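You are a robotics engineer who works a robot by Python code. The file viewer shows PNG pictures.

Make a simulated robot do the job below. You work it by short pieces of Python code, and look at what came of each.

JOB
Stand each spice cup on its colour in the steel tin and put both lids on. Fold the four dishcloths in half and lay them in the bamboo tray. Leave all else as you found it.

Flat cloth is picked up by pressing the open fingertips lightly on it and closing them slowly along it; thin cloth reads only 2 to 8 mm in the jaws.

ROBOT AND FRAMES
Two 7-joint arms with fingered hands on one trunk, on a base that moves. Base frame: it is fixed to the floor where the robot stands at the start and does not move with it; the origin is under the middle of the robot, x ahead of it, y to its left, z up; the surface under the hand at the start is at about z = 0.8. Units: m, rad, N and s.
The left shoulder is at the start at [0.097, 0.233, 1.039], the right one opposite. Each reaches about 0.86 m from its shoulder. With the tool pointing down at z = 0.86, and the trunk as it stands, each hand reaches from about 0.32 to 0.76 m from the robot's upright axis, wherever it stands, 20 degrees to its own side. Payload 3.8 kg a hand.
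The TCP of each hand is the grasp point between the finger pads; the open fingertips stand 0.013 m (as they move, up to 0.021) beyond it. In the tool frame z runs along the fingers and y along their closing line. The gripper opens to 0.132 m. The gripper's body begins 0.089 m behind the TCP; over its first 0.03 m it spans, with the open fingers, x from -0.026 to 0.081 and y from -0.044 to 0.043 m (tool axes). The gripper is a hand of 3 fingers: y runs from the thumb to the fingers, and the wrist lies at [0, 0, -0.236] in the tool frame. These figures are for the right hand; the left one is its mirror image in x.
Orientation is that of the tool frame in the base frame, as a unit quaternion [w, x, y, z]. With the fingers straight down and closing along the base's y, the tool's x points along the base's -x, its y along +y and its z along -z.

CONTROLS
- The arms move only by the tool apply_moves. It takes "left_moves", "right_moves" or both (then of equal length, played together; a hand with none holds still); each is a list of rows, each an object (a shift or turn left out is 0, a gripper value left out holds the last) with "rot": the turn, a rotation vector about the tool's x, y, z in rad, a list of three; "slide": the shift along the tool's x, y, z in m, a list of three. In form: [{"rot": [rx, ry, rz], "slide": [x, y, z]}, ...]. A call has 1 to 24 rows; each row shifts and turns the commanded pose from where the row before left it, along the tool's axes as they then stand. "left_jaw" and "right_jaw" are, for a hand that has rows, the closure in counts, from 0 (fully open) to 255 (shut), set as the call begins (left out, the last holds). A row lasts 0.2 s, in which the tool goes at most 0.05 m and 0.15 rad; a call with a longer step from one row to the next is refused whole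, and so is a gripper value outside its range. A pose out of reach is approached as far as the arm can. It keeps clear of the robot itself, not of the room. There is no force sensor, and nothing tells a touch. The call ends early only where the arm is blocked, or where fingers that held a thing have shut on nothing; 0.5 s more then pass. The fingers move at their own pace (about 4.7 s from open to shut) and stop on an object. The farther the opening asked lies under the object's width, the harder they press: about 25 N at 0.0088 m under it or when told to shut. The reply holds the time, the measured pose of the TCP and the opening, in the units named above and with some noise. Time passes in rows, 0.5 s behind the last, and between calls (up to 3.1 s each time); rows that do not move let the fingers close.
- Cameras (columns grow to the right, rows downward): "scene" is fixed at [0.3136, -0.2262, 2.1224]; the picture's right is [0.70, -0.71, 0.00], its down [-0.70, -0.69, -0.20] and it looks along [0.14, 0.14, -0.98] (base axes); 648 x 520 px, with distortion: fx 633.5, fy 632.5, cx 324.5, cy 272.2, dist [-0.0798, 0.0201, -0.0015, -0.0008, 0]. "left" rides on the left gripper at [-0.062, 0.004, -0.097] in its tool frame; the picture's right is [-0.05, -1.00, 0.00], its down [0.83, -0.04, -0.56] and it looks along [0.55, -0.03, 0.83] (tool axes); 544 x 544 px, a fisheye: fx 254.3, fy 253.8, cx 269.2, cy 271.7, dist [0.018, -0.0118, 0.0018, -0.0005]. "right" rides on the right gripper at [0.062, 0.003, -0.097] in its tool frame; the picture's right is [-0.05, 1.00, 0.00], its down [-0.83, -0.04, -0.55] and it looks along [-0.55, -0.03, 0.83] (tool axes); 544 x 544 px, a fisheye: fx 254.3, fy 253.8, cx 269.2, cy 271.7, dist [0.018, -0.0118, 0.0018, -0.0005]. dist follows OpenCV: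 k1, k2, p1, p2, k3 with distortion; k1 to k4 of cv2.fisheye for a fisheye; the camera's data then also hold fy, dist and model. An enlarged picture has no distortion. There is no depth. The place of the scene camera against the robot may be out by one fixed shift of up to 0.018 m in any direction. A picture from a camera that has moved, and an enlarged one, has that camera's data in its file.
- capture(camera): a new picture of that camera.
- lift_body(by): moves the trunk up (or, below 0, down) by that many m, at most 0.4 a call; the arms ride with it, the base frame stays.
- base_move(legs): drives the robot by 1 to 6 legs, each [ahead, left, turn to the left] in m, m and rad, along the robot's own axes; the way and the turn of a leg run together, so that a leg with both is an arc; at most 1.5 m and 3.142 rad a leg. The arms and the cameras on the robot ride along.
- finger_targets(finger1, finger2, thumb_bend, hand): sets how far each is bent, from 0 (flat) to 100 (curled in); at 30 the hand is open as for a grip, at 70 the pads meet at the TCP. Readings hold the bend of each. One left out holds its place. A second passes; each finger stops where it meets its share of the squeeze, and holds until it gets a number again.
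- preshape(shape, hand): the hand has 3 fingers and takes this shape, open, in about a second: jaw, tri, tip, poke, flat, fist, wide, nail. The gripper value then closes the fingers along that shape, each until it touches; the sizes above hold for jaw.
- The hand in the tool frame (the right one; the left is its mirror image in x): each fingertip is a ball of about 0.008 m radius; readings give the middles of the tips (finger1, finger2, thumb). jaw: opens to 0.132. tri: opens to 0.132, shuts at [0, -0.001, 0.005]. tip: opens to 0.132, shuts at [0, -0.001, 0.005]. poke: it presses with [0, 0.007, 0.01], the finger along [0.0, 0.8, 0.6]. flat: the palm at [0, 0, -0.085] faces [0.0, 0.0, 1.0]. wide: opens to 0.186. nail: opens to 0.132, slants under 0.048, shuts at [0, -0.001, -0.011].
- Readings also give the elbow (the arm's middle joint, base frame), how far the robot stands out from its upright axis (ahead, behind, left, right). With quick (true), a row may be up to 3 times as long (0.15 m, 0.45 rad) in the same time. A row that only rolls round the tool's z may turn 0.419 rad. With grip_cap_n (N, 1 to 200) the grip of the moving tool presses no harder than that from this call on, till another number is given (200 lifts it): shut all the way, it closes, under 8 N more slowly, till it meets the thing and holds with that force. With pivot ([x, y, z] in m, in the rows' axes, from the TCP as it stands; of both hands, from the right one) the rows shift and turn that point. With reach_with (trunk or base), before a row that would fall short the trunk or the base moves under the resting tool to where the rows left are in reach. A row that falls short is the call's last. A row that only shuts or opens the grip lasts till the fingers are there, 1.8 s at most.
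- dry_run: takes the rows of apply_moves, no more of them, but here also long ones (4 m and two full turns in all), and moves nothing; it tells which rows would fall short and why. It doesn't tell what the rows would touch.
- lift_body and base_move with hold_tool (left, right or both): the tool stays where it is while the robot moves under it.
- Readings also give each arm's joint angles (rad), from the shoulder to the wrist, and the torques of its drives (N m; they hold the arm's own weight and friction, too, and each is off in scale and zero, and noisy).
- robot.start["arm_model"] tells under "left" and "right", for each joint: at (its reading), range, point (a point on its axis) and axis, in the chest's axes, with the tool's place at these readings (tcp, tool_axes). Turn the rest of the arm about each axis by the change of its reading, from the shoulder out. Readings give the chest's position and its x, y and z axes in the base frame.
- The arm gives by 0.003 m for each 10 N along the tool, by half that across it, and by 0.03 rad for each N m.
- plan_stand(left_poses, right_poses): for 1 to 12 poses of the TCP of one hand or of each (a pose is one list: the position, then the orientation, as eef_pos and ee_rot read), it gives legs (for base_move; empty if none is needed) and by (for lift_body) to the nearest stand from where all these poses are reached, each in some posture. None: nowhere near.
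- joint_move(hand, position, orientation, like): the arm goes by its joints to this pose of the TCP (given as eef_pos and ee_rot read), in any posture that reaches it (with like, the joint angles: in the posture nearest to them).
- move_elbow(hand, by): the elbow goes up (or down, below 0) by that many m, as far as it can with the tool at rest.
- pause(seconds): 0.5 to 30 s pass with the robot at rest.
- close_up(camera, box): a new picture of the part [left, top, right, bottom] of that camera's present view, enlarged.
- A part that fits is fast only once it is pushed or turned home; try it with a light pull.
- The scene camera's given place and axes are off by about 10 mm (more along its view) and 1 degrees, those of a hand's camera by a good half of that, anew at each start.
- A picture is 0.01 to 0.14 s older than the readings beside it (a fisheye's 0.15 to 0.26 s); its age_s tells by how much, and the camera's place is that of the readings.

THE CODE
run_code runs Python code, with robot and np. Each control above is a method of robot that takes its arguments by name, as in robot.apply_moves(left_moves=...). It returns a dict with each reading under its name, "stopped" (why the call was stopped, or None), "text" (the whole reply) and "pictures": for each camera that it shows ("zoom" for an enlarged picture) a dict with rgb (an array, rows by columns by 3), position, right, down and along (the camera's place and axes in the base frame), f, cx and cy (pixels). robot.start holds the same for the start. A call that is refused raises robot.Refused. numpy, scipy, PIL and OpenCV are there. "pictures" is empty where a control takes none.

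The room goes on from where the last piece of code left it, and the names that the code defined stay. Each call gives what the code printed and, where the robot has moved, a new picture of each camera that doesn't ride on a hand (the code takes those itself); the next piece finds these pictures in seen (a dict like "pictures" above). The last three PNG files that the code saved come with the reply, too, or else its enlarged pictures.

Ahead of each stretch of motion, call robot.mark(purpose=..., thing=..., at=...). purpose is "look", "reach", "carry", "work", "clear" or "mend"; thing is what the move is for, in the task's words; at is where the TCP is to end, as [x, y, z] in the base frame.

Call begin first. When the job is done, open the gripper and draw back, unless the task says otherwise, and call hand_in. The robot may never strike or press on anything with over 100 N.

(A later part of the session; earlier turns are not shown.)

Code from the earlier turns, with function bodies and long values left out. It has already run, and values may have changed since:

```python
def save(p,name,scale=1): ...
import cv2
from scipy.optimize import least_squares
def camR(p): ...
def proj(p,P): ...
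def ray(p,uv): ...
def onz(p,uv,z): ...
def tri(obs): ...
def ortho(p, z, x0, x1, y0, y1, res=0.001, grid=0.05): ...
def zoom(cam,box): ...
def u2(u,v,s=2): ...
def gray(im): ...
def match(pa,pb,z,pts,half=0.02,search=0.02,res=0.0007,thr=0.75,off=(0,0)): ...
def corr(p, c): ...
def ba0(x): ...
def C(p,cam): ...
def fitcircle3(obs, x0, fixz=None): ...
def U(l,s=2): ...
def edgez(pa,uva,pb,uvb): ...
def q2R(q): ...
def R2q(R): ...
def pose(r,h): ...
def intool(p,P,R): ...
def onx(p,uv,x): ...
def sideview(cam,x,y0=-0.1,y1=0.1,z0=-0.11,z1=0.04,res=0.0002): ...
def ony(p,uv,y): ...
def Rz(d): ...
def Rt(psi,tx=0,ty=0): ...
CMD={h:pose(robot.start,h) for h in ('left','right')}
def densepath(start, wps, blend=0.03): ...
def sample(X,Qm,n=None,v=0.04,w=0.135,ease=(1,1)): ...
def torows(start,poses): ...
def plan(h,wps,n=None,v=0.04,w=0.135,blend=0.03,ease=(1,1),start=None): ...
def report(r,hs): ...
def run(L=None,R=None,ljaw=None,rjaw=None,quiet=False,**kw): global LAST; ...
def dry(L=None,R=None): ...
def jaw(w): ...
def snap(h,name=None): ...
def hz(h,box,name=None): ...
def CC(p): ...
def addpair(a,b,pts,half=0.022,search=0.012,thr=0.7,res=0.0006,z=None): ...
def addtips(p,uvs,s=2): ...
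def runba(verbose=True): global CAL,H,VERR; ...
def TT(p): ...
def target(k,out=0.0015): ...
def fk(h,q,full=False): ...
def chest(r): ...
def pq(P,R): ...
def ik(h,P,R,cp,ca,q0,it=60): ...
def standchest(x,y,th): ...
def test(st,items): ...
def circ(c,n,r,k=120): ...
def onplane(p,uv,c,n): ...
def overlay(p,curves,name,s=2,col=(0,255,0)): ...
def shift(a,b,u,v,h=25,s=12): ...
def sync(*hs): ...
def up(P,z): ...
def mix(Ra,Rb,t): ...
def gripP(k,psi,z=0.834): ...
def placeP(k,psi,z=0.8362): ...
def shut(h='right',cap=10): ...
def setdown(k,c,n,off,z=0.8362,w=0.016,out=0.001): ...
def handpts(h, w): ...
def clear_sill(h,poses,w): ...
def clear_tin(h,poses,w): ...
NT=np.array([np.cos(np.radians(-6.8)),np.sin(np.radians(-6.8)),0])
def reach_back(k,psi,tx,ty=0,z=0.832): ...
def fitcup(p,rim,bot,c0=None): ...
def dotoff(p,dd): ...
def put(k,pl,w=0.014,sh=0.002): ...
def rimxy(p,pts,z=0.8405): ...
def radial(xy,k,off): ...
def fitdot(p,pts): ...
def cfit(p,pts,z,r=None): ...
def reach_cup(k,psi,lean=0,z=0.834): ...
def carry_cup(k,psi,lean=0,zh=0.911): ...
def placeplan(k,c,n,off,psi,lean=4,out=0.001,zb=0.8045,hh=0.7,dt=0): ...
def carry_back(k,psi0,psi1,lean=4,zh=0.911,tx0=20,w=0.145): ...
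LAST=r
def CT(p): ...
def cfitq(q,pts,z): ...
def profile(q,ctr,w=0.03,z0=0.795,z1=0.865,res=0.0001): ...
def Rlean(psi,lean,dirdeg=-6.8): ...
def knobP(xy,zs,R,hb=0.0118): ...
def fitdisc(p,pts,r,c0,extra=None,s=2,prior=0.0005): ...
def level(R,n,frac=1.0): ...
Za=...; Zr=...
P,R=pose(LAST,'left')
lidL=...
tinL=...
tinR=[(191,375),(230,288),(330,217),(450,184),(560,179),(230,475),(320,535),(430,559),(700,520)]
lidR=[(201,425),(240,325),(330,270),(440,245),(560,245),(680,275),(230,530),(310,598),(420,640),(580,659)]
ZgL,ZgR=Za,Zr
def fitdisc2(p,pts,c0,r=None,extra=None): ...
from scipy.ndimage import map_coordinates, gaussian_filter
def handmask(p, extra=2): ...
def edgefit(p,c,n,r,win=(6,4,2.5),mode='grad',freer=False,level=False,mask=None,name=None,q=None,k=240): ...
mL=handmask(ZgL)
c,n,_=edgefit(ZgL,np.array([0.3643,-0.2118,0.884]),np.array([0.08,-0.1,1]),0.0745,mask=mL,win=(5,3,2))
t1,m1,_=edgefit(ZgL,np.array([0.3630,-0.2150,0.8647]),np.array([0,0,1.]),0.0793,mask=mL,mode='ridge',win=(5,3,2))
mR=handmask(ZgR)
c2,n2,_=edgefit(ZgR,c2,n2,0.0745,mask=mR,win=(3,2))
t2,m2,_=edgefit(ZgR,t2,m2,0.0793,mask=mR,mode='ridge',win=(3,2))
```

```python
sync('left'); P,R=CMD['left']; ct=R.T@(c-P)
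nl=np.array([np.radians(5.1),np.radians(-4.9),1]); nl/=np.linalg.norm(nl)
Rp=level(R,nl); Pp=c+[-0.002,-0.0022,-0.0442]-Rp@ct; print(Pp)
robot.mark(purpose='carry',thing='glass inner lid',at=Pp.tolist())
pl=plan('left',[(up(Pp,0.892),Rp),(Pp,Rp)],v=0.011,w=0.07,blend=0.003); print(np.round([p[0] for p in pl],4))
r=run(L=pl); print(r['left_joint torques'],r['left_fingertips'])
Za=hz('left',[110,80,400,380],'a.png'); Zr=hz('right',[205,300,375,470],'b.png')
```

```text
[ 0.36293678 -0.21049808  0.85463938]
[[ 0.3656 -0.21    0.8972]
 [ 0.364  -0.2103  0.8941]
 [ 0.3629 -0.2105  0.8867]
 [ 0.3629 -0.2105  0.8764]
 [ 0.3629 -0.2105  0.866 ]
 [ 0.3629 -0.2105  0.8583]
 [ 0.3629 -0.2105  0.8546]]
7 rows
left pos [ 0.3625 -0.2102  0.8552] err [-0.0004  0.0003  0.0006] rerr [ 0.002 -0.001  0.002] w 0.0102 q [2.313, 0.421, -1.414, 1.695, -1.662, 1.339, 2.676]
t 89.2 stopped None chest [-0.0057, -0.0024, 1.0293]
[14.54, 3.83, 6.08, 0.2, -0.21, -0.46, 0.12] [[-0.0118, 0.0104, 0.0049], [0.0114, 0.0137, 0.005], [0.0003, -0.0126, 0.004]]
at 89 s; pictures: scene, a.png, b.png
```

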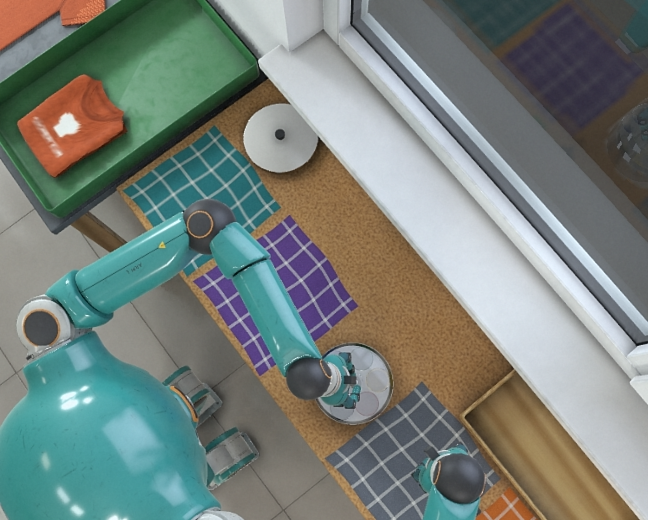

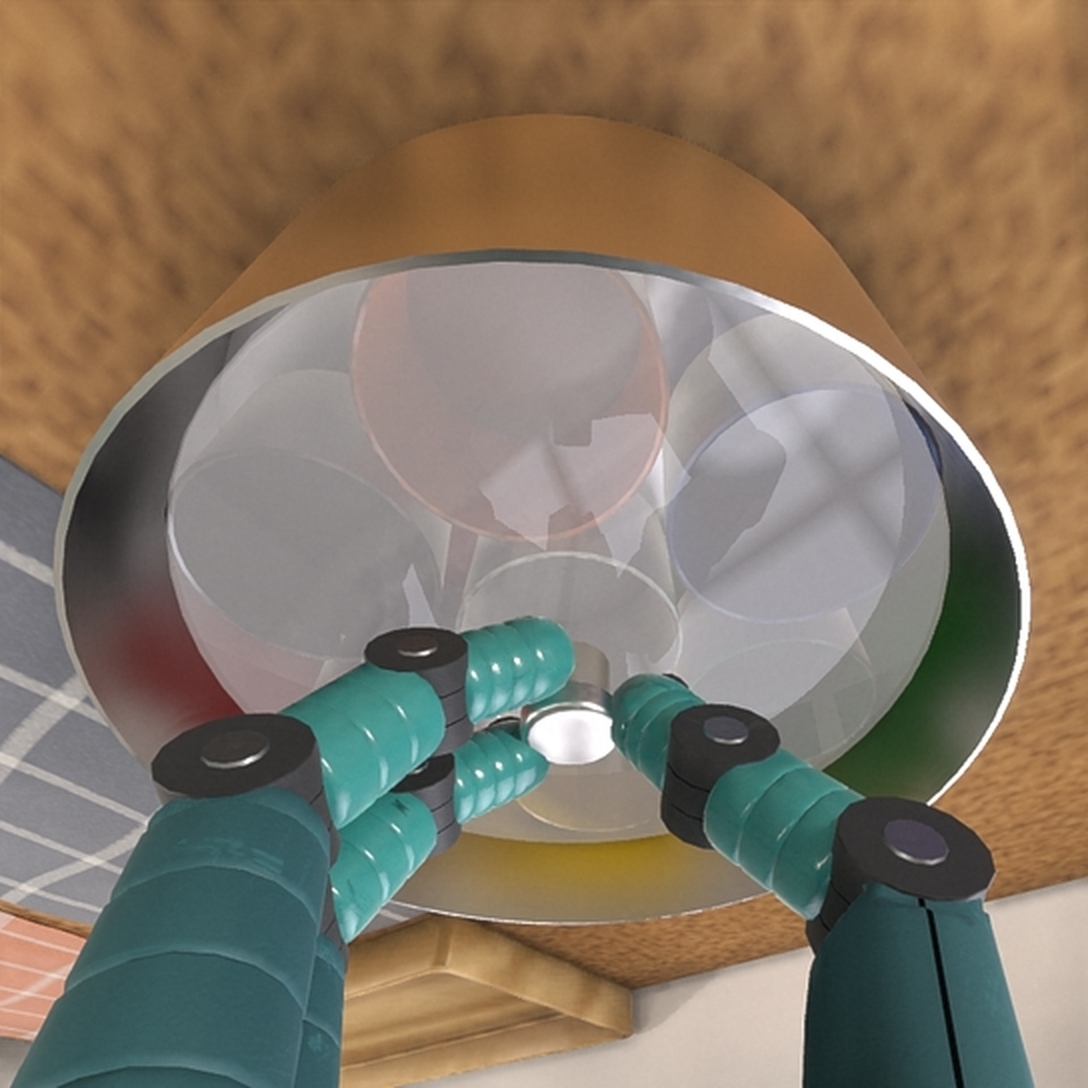

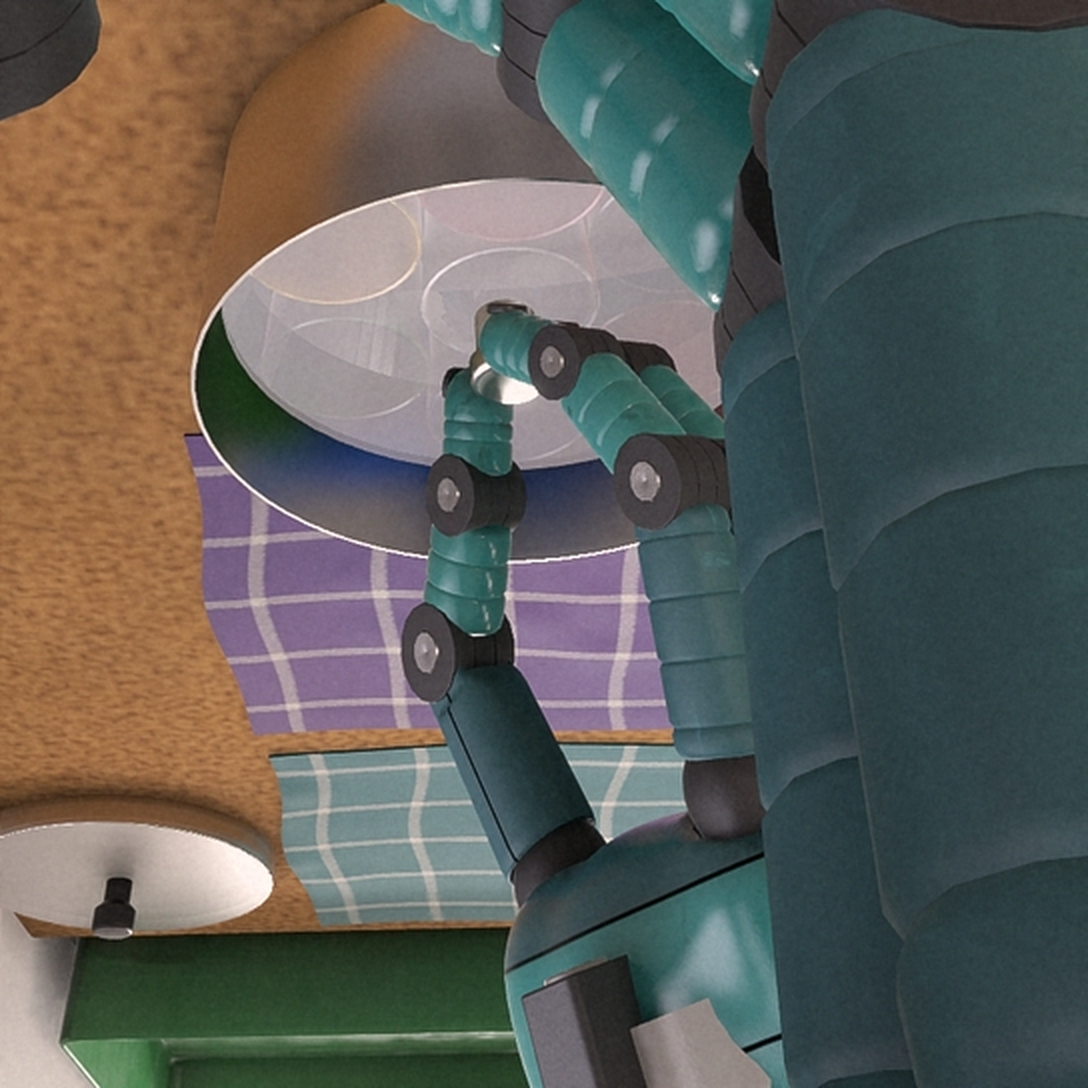

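```python
robot.mark(purpose='clear',thing='glass inner lid',at=CMD['left'][0].tolist())
r=run(L=[CMD['left']],ljaw=jaw(0.036),quiet=True)
ZtinL=hz('left',[110,80,400,380],'c.png')
sync('left'); P,R=CMD['left']
SLr=np.array([0.6380,0.2712]); Rg=Rlean(173,13); Pg=knobP(SLr,0.8105,Rg,0.012); Pg0=Pg+[0,0,0.003]
B=Pg+[0,-0.01,0.065]-NT*0.06
pL=plan('left',[(up(P,0.905),R),(up(P*0.7+B*0.3,0.925),mix(R,Rg,0.3)),(B,Rg),(Pg-Rg[:,2]*0.03,Rg)],v=0.045,blend=0.025,ease=(1,0)); pL+=plan('left',[(Pg0,Rg)],start=pL[-1],n=3)
print(clear_sill('left',pL,0.036),clear_tin('left',pL,0.036))
r=dry(L=pL)
if 'every row' in r['text'] and clear_sill('left',pL,0.036).min()>=9:
    robot.mark(purpose='reach',thing='steel lid',at=Pg.tolist())
    r=run(L=pL); L6=snap('left'); Za=hz('left',[100,70,410,380],'a.png')
    z=zoom('scene',[295,325,410,440]); z['hand']='scene'; save(z,'b.png',2); ZT=z
```

```text
[216 210 200 189 179 168 158 147 136 126 116 102  88  61  19  17  14  12] [ 31  41  31  32  56  90 125 161 197 236 276 316 358 392 408 408 409 410]
every row is in reach
left fingertips at the last pose, as now bent (base frame): [[0.621, 0.243, 0.822], [0.646, 0.247, 0.826], [0.64, 0.301, 0.824]]
18 rows
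left pos [0.6361 0.2747 0.8273] err [-0.0012  0.0007 -0.0026] rerr [-0.005 -0.002  0.001] w 0.036 q [1.976, 1.332, -1.433, 1.367, -1.508, 1.279, 2.061]
t 94.7 stopped None chest [-0.0061, -0.0025, 1.0311]
at 95 s; pictures: scene, c.png, a.png, b.png
```

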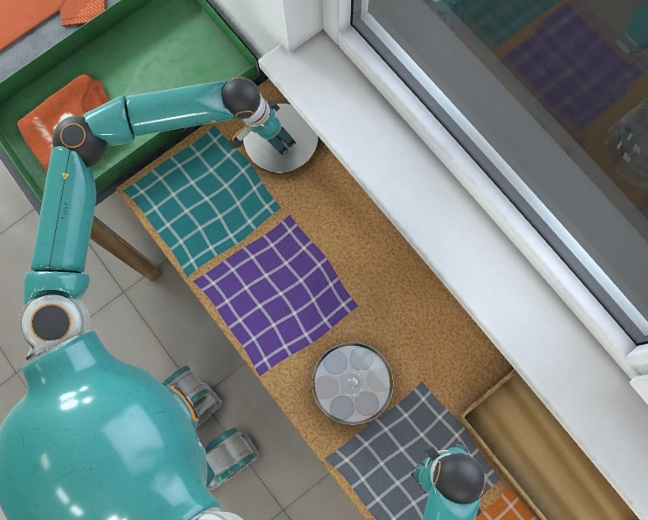

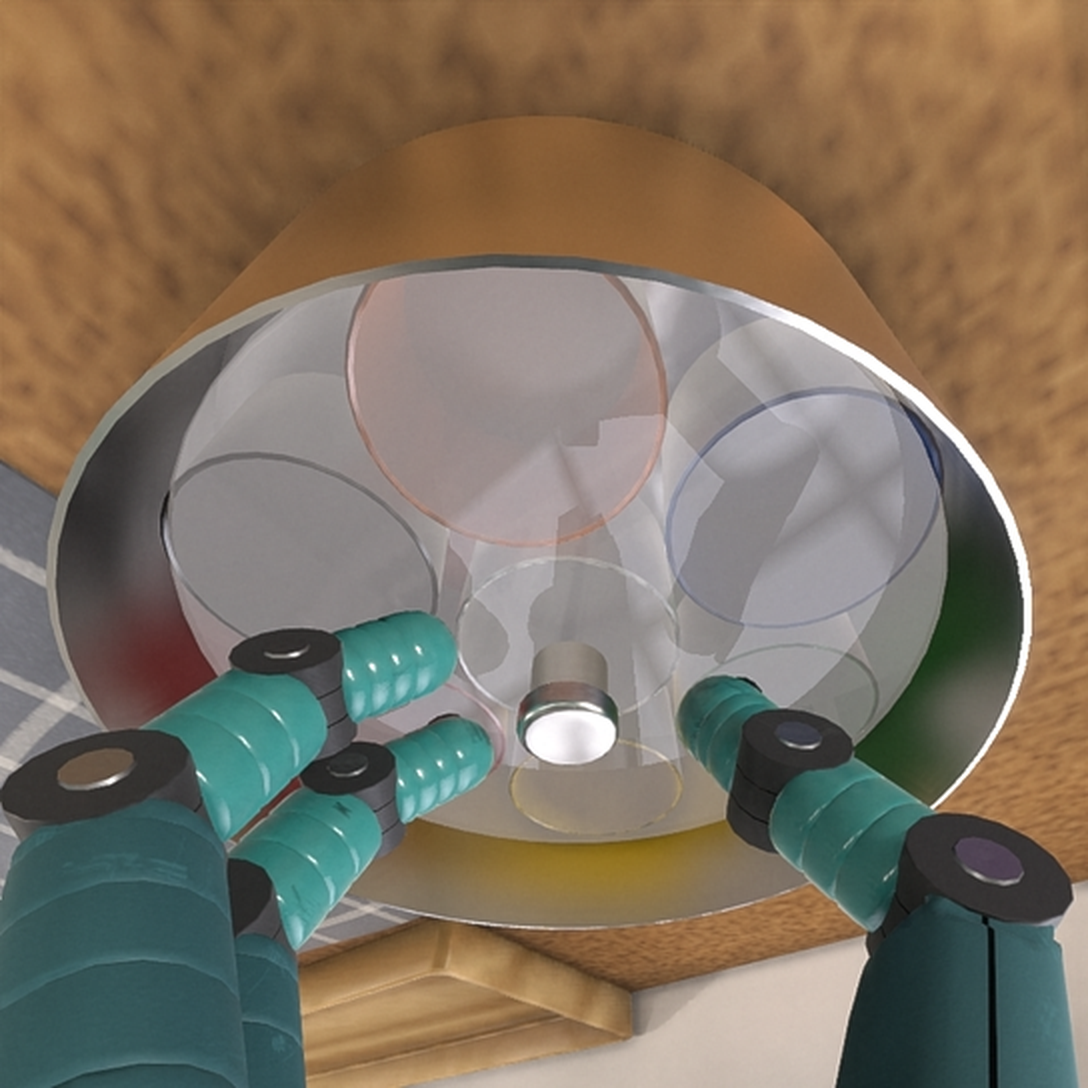

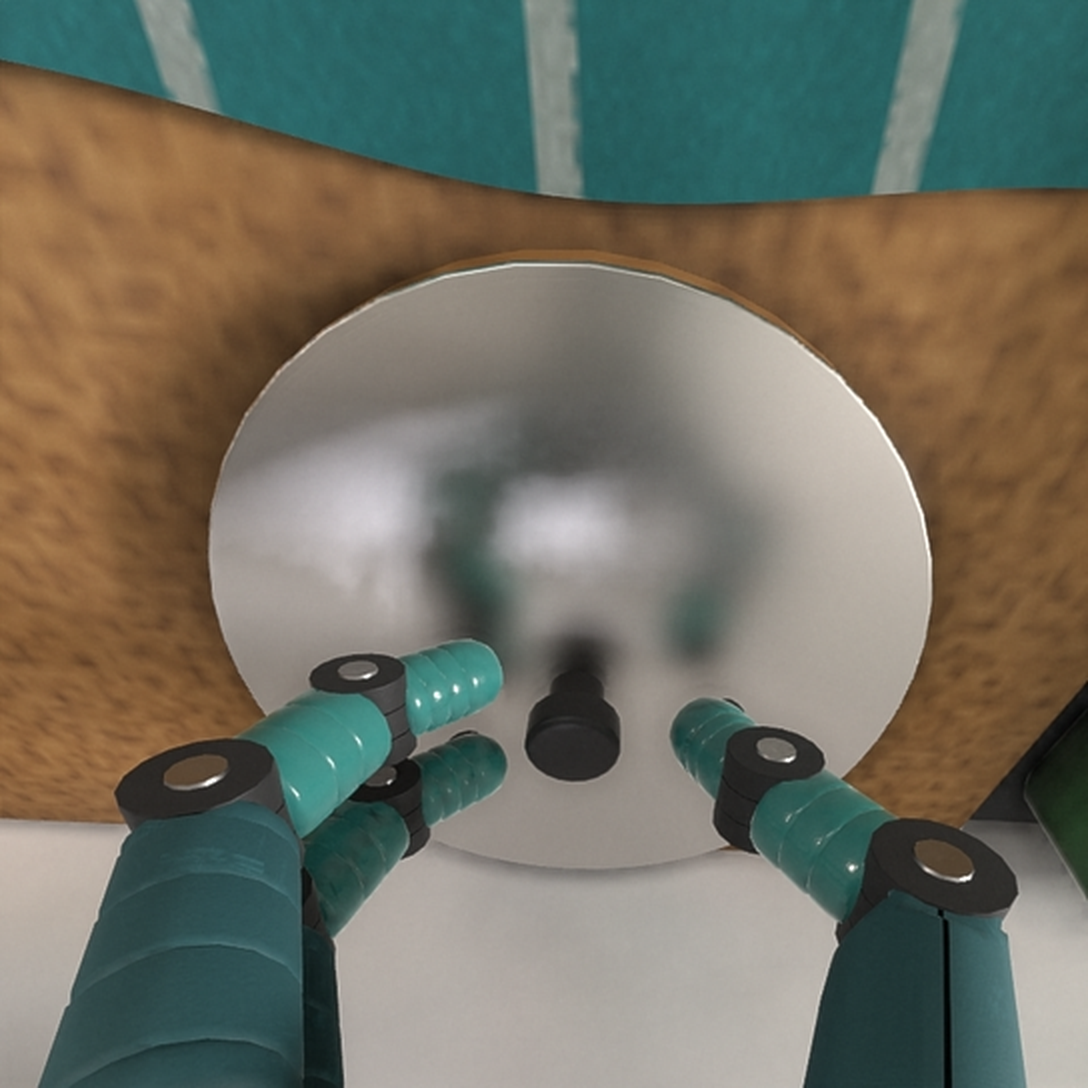

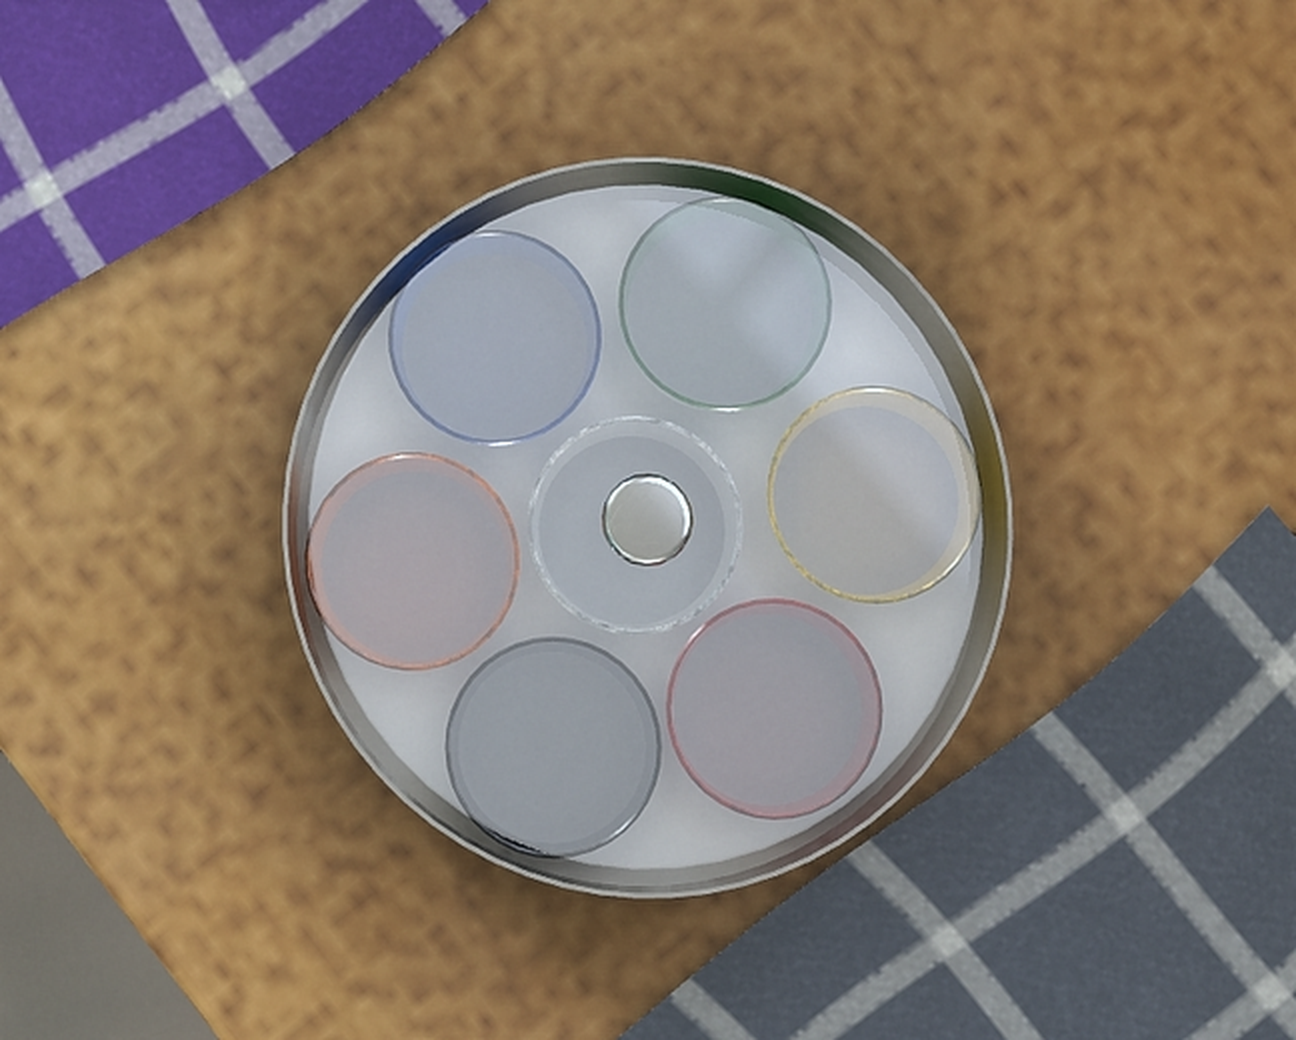

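```python
ZsL0=Za
def fingermask(p,grow=0.003):
    S=handpts(p['hand'],max(0.0,(p['tips'][0,1]+p['tips'][1,1])/2-p['tips'][2,1]-0.017)); q=TT(p); m=np.zeros(p['rgb'].shape[:2],np.uint8)
    for s in S[:45]:
        v=s[:3]-q['position']; ring=circ(s[:3],v,s[3]+grow,24)
        if ((ring-q['position'])@q['along']).min()>0.003: cv2.fillConvexPoly(m,np.clip(proj(q,ring),-5000,5000).astype(np.int32),1)
    return m>0
stp=[(209,540),(240,420),(320,332),(440,273),(560,262),(690,283),(820,350),(900,455),(933,580),(915,680),(850,772),(600,870),(440,852),(240,670)]
mk=fingermask(Za)
c,n=fitdisc2(Za,stp,[0.637,0.272,0.811],r=0.0815)
c,n,_=edgefit(Za,c,n,0.0815,mask=mk,win=(4,2.5,2))
P,R=pose(LAST,'left'); print('in tool',np.round(R.T@(c-P),4))
for hh in (0.018,0.020,0.022): print(hh,proj(CC(Za),c+n*hh)*2+0.5)
print([round((P+R@np.array(t)-c)@n,4) for t in LAST['left_fingertips']])
overlay(Za,[circ(c,n,0.0815,300),circ(c+n*0.02,n,0.0105,40),circ(c-n*0.012,n,0.0815,200)],'a.png')
```

```text
disc [0.6395 0.2717 0.8074] tilt [-0.48  0.01] r 0.075 in tool [-0.0009  0.0024  0.0203] res px [-0.5  1.2  0.4  0.4 -1.6 -0.7  1.7 -0.6 -0.   0.6 -0.6 -1.4  2.7 -1.7  0. ]
c [0.6398 0.2714 0.8067] tilt [ 0.59 -0.35] r 0.0815 n 174 med res 0.24
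in tool [-0.0007  0.0028  0.021 ]
0.018 [[572.45290368 743.79162508]]
0.02 [[571.94247342 750.19840661]]
0.022 [[571.42122761 756.74094205]]
[np.float64(0.0121), np.float64(0.0185), np.float64(0.0169)]
at 95 s; pictures: a.png
```

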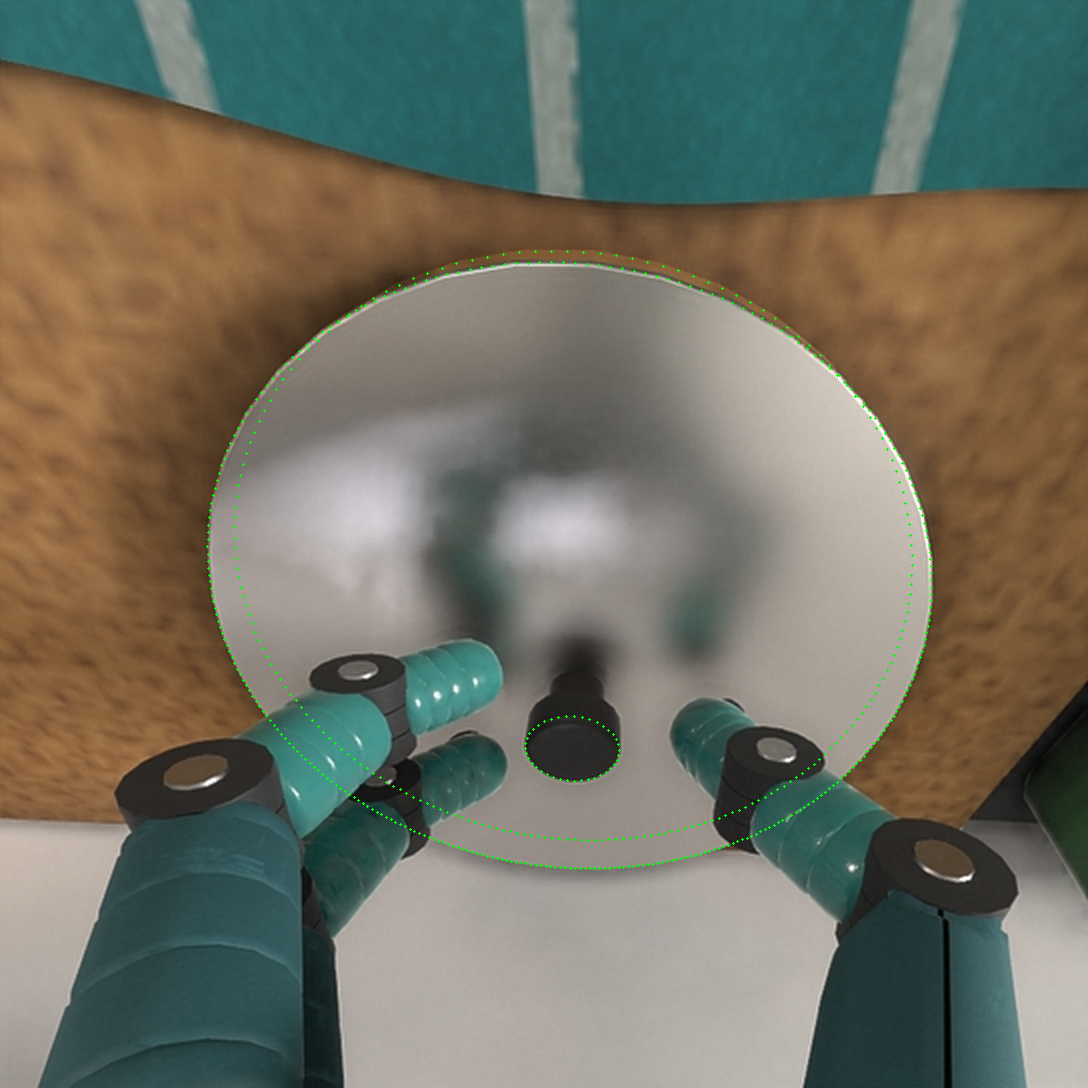

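```python
sync('left'); P,R=CMD['left']
Pg=knobP(c[:2],0.8075,R,0.012); print(Pg-P, clear_sill('left',[(Pg,R)],0.02))
robot.mark(purpose='reach',thing='steel lid',at=Pg.tolist())
r=run(L=[(Pg,R)]*4,ljaw=255,grip_cap_n=20); print(r['left_fingertips'])
ZsL1=hz('left',[100,70,410,380],'b.png')
sync('left'); P,R=CMD['left']
Rp=Rz(-40)@R; hov=np.array([0.3625,-0.2115,0.912]); B=P+[0,-0.02,0.075]-NT*0.06
pl=plan('left',[(P-R[:,2]*0.03,R),(B,R),(up(B*0.5+hov*0.5,0.93),mix(R,Rp,0.5)),(up(hov,0.928),Rp),(hov,Rp)],v=0.036,blend=0.03); print(clear_sill('left',pl,0.01),np.round([p[0] for p in pl],3)[:6])
r=dry(L=pl)
if 'every row' in r['text']:
    robot.mark(purpose='carry',thing='steel lid',at=[0.3625,-0.2115,0.882])
    r=run(L=pl); print(r['left_fingertips']); L7=snap('left'); Za=hz('left',[100,70,410,380],'a.png'); Zr=hz('right',[205,300,375,470],'c.png')
```

```text
[ 0.00299369 -0.00051681 -0.00342887] [11]
4 rows
left pos [0.6388 0.2735 0.8254] err [-0.0003 -0.0007  0.0015] rerr [-0.002  0.    -0.   ] w 0.0125 q [1.972, 1.323, -1.431, 1.353, -1.508, 1.276, 2.056]
t 96.0 stopped None chest [-0.0061, -0.0025, 1.0311]
[[-0.0127, 0.0136, 0.006], [0.0123, 0.0172, 0.005], [0.0002, -0.0153, 0.004]]
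[ 15  31  61  79  90 101 112 122 131 139 147 155 164 172 180 189 197 206 212 212] [[0.635 0.274 0.84 ]
 [0.621 0.271 0.865]
 [0.595 0.264 0.886]
 [0.573 0.244 0.902]
 [0.558 0.214 0.906]
 [0.544 0.183 0.91 ]]
every row is in reach
left fingertips at the last pose, as now bent (base frame): [[0.348, -0.213, 0.901], [0.361, -0.233, 0.907], [0.376, -0.202, 0.905]]
20 rows
left pos [ 0.3644 -0.2123  0.909 ] err [ 0.0019 -0.0008 -0.003 ] rerr [ 0.004 -0.002  0.004] w 0.0126 q [2.389, 0.412, -1.344, 1.555, -1.477, 1.438, 2.55]
t 100.4 stopped None chest [-0.0059, -0.0023, 1.0302]
[[-0.0125, 0.0121, 0.0044], [0.0118, 0.0148, 0.005], [0.0003, -0.0146, 0.0031]]
at 100 s; pictures: scene, b.png, a.png, c.png
```

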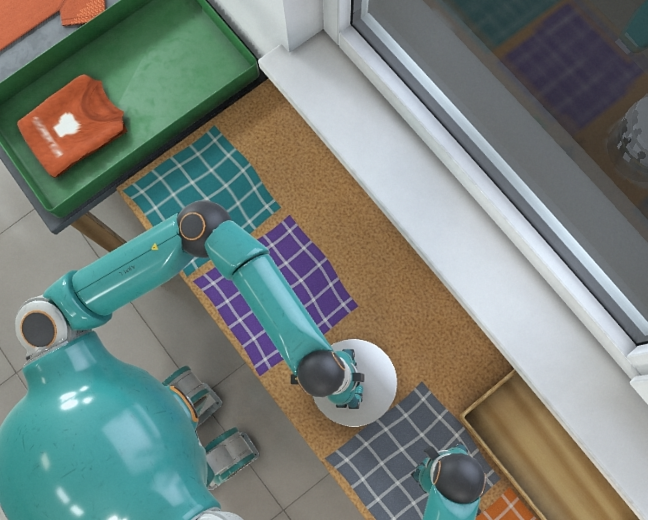

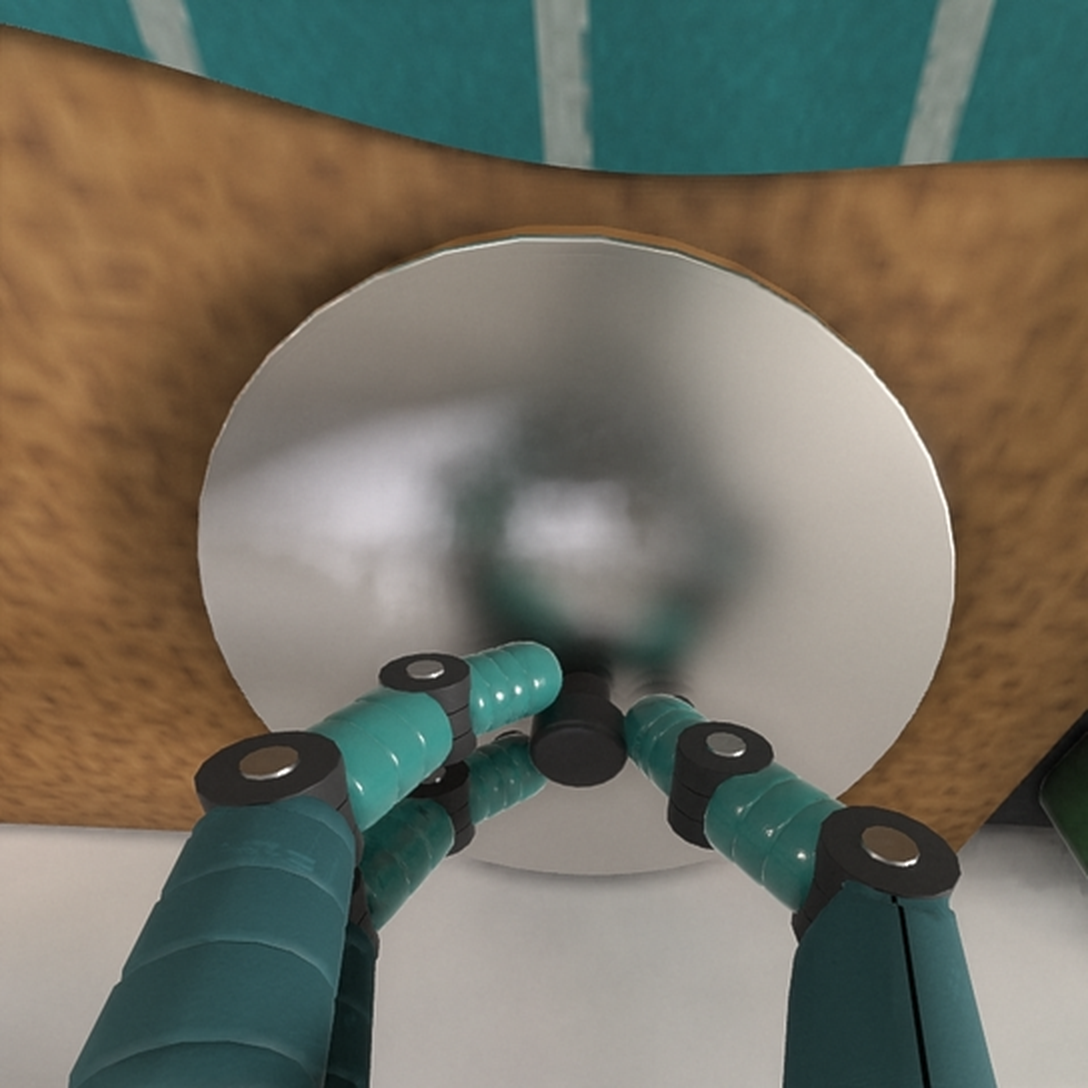

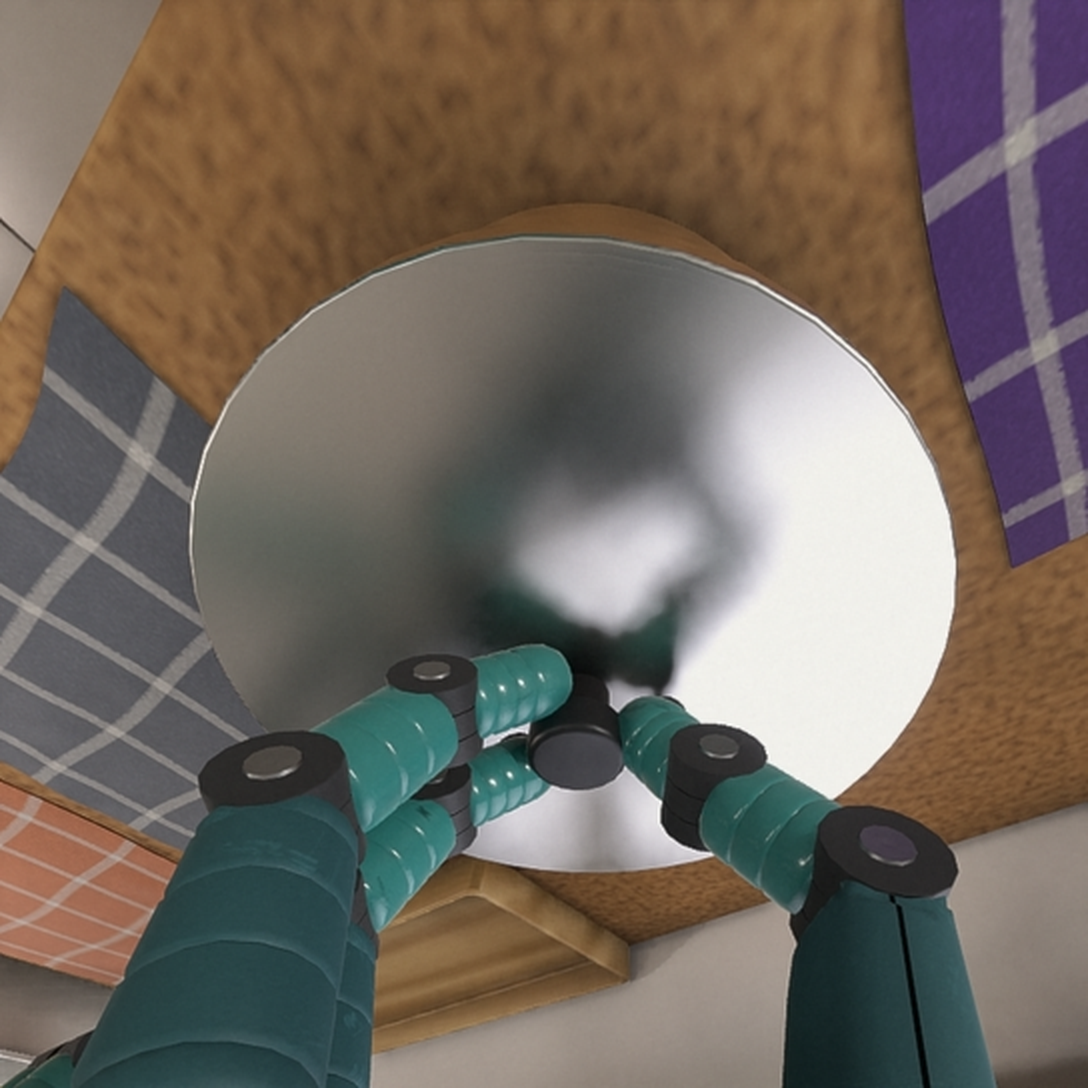

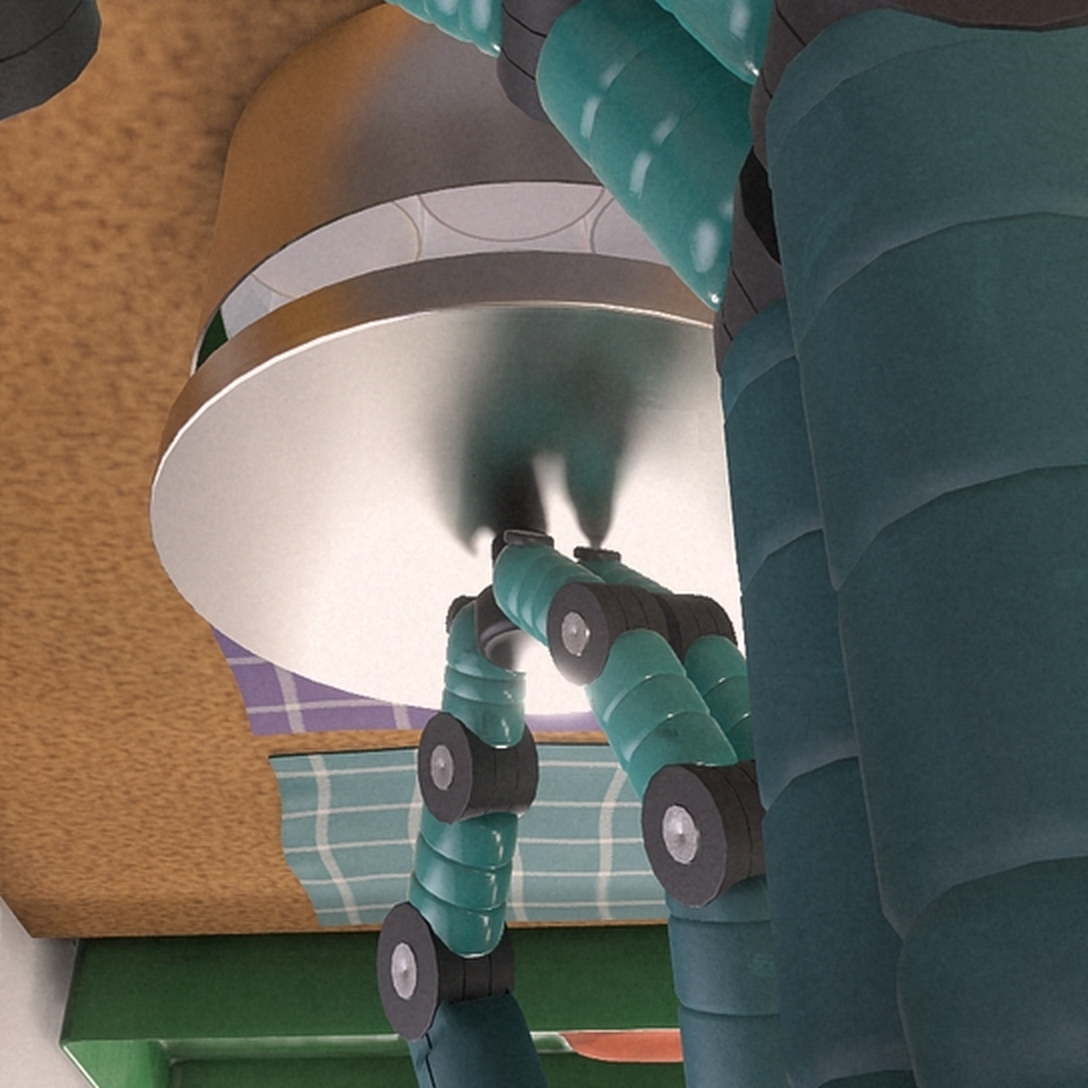

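```python
ZsL2,ZsR2=Za,Zr
z=zoom('scene',[295,325,410,440]); z['hand']='scene'; ZsS2=z
P,R=pose(LAST,'left')
c,n=fitdisc2(Za,[(190,530),(225,405),(310,312),(430,253),(555,236),(690,256),(820,322),(915,430),(957,570),(935,680),(865,775),(600,872),(460,857),(235,690)],P+[0,0,-0.017],r=0.0815)
cL,nL,_=edgefit(Za,c,n,0.0815,mask=fingermask(Za),win=(4,2.5,2))
c,n=fitdisc2(Zr,[(149,510),(190,415),(280,352),(400,313),(530,302),(660,313),(185,602),(280,668),(400,705),(570,716)],P+[0,0,-0.012],r=0.0815)
mR=handmask(Zr); cR,nR,_=edgefit(Zr,c,n,0.0815,mask=mR,win=(3,2))
tS,_,rS=edgefit(ZT,np.array([0.364,-0.2135,0.866]),np.array([0,0,1.]),0.0793,mode='ridge',level=True,win=(8,4,2))
cS,_,_=edgefit(ZsS2,np.array([0.366,-0.213,0.896]),np.array([0,0,1.]),0.0815,level=True,win=(10,5,2),mask=handmask(ZsS2,6))
tL2,mL2,_=edgefit(ZtinL,np.array([0.3628,-0.2148,0.8623]),np.array([0,0,1.]),0.0793,mask=fingermask(ZtinL),mode='ridge',win=(14,7,3,2))
print('L',cL-t1,np.degrees(nL-m1)[:2]); print('R',cR-t2,np.degrees(nR-m2)[:2]); print('S',cS-tS)
overlay(ZsS2,[circ(cS,np.array([0,0,1.]),0.0815,300)],'a.png'); overlay(Zr,[circ(cR,nR,0.0815,200),circ(cR-nR*0.012,nR,0.0815,200),circ(t2,m2,0.0793,200)],'b.png')
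```

```text
disc [ 0.3631 -0.2138  0.8937] tilt [ 0.74 -1.17] r 0.075 in tool [-0.0032  0.002   0.015 ] res px [-0.1  0.2 -0.2  0.  -0.   0.4  0.2 -0.9  0.2  0.6 -0.1 -1.2  1.1 -0.1  0. ]
c [ 0.3631 -0.2138  0.8933] tilt [ 1.22 -1.2 ] r 0.0815 n 163 med res 0.26
disc [ 0.365  -0.2143  0.908 ] tilt [ 1.3  -2.72] r 0.075 in tool [-0.2042  0.0206  0.0318] res px [-0.5  0.1  0.2  0.3 -0.6  0.2  0.6 -0.  -0.4  0.1  0. ]
c [ 0.3643 -0.215   0.9081] tilt [ 1.01 -2.36] r 0.0815 n 142 med res 0.22
c [ 0.3654 -0.2137  0.8505] tilt [0. 0.] r 0.0793 n 240 med res 0.22
c [ 0.3655 -0.2142  0.8993] tilt [0. 0.] r 0.0815 n 198 med res 0.26
c [ 0.3622 -0.2147  0.8624] tilt [ 0.6  -0.16] r 0.0793 n 141 med res 0.24
L [0.0003181  0.00101172 0.03103188] [ 0.79514948 -0.8391718 ]
R [ 0.00061722 -0.00527679  0.03638677] [ 1.05663344 -1.40050041]
S [ 0.00011231 -0.00048427  0.04876716]
at 100 s; pictures: a.png, b.png
```

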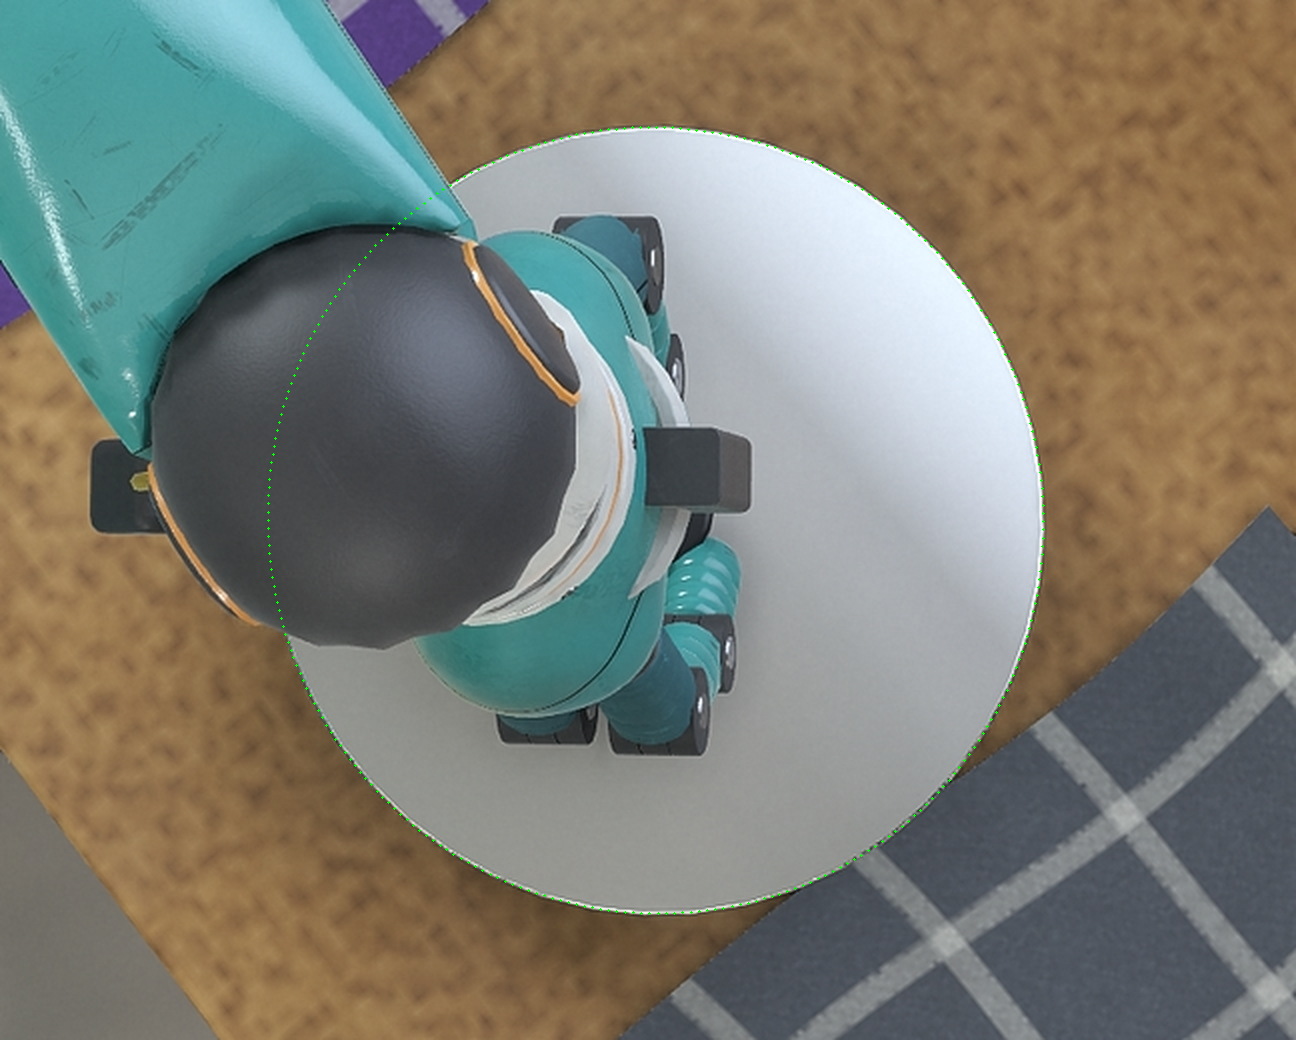

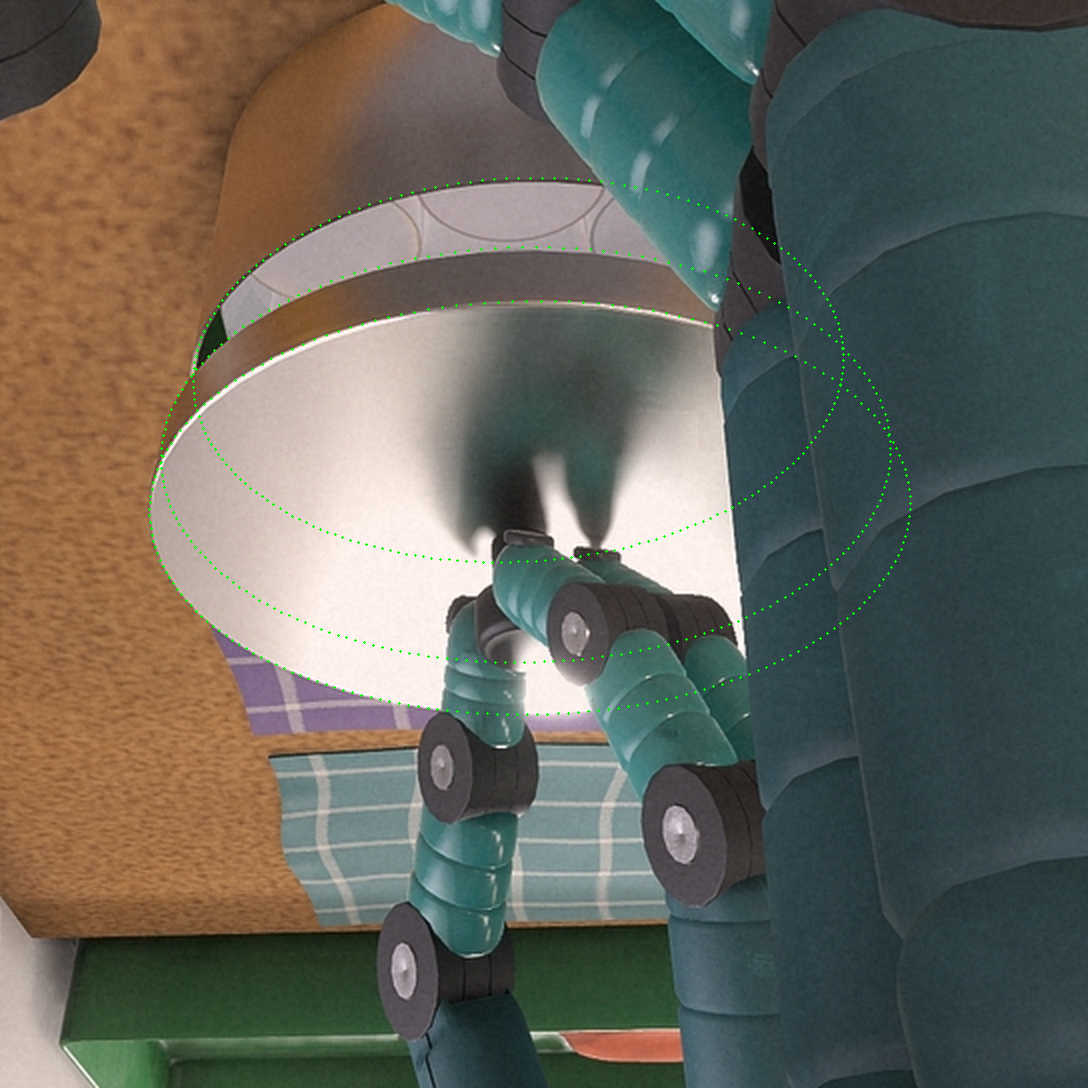

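```python
sync('left'); P,R=CMD['left']; ct=R.T@(cL-P)
nl=np.array([np.radians(0.95),np.radians(-1.1),1]); nl/=np.linalg.norm(nl)
Rp=level(R,nl); Pp=cL+[-0.0007,0.0003,-0.0175]-Rp@ct
robot.mark(purpose='carry',thing='steel lid',at=(Pp-[0,0,0.013]).tolist())
pl=plan('left',[(Pp,Rp)],n=3)+[(Pp,Rp)]
r=run(L=pl); print(r['left_joint torques']); TQ0=np.array(r['left_joint torques'])
def lidcheck(c0):
    z=zoom('scene',[295,325,410,440]); z['hand']='scene'
    Zr=hz('right',[205,300,375,470])
    cS2,_,_=edgefit(z,cS+c0,np.array([0,0,1.]),0.0815,level=True,win=(8,4,2),mask=handmask(z,6))
    cR2,nR2,_=edgefit(Zr,cR+c0,m2,0.0815,mask=handmask(Zr),win=(5,3,2))
    zt=cS[2]+c0[2]; qS=CC(z); cS3=onz(qS,proj(qS,cS2),zt)[0]; tS3=onz(qS,proj(qS,tS),cS[2]-0.032)[0]
    print('scene offset',np.round(cS3-tS3,4),'right tilt',np.round(np.degrees(nR2-m2)[:2],2),'right moved',np.round(cR2-cR,4))
    overlay(Zr,[circ(cR2,nR2,0.0815,100),circ(t2,m2,0.0793,100)],'b.png'); save(z,'a.png',2); return Zr
Zr=lidcheck(np.array([-0.0007,0.0003,-0.0175]))
```

```text
4 rows
left pos [ 0.3627 -0.2114  0.8909] err [-0.0007  0.0003 -0.0006] rerr [ 0.008  0.006 -0.001] w 0.0127 q [2.361, 0.417, -1.365, 1.597, -1.518, 1.401, 2.583]
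t 101.3 stopped None chest [-0.0061, -0.0025, 1.0302]
[15.83, 4.83, 6.75, -0.47, -0.16, -0.43, 0.09]
c [ 0.3649 -0.2137  0.8816] tilt [0. 0.] r 0.0815 n 195 med res 0.24
c [ 0.3641 -0.2142  0.8873] tilt [ 0.15 -1.48] r 0.0815 n 135 med res 0.18
scene offset [0.0003 0.0002 0.0145] right tilt [ 0.2  -0.51] right moved [-0.0003  0.0008 -0.0208]
at 101 s; pictures: scene, b.png, a.png
```

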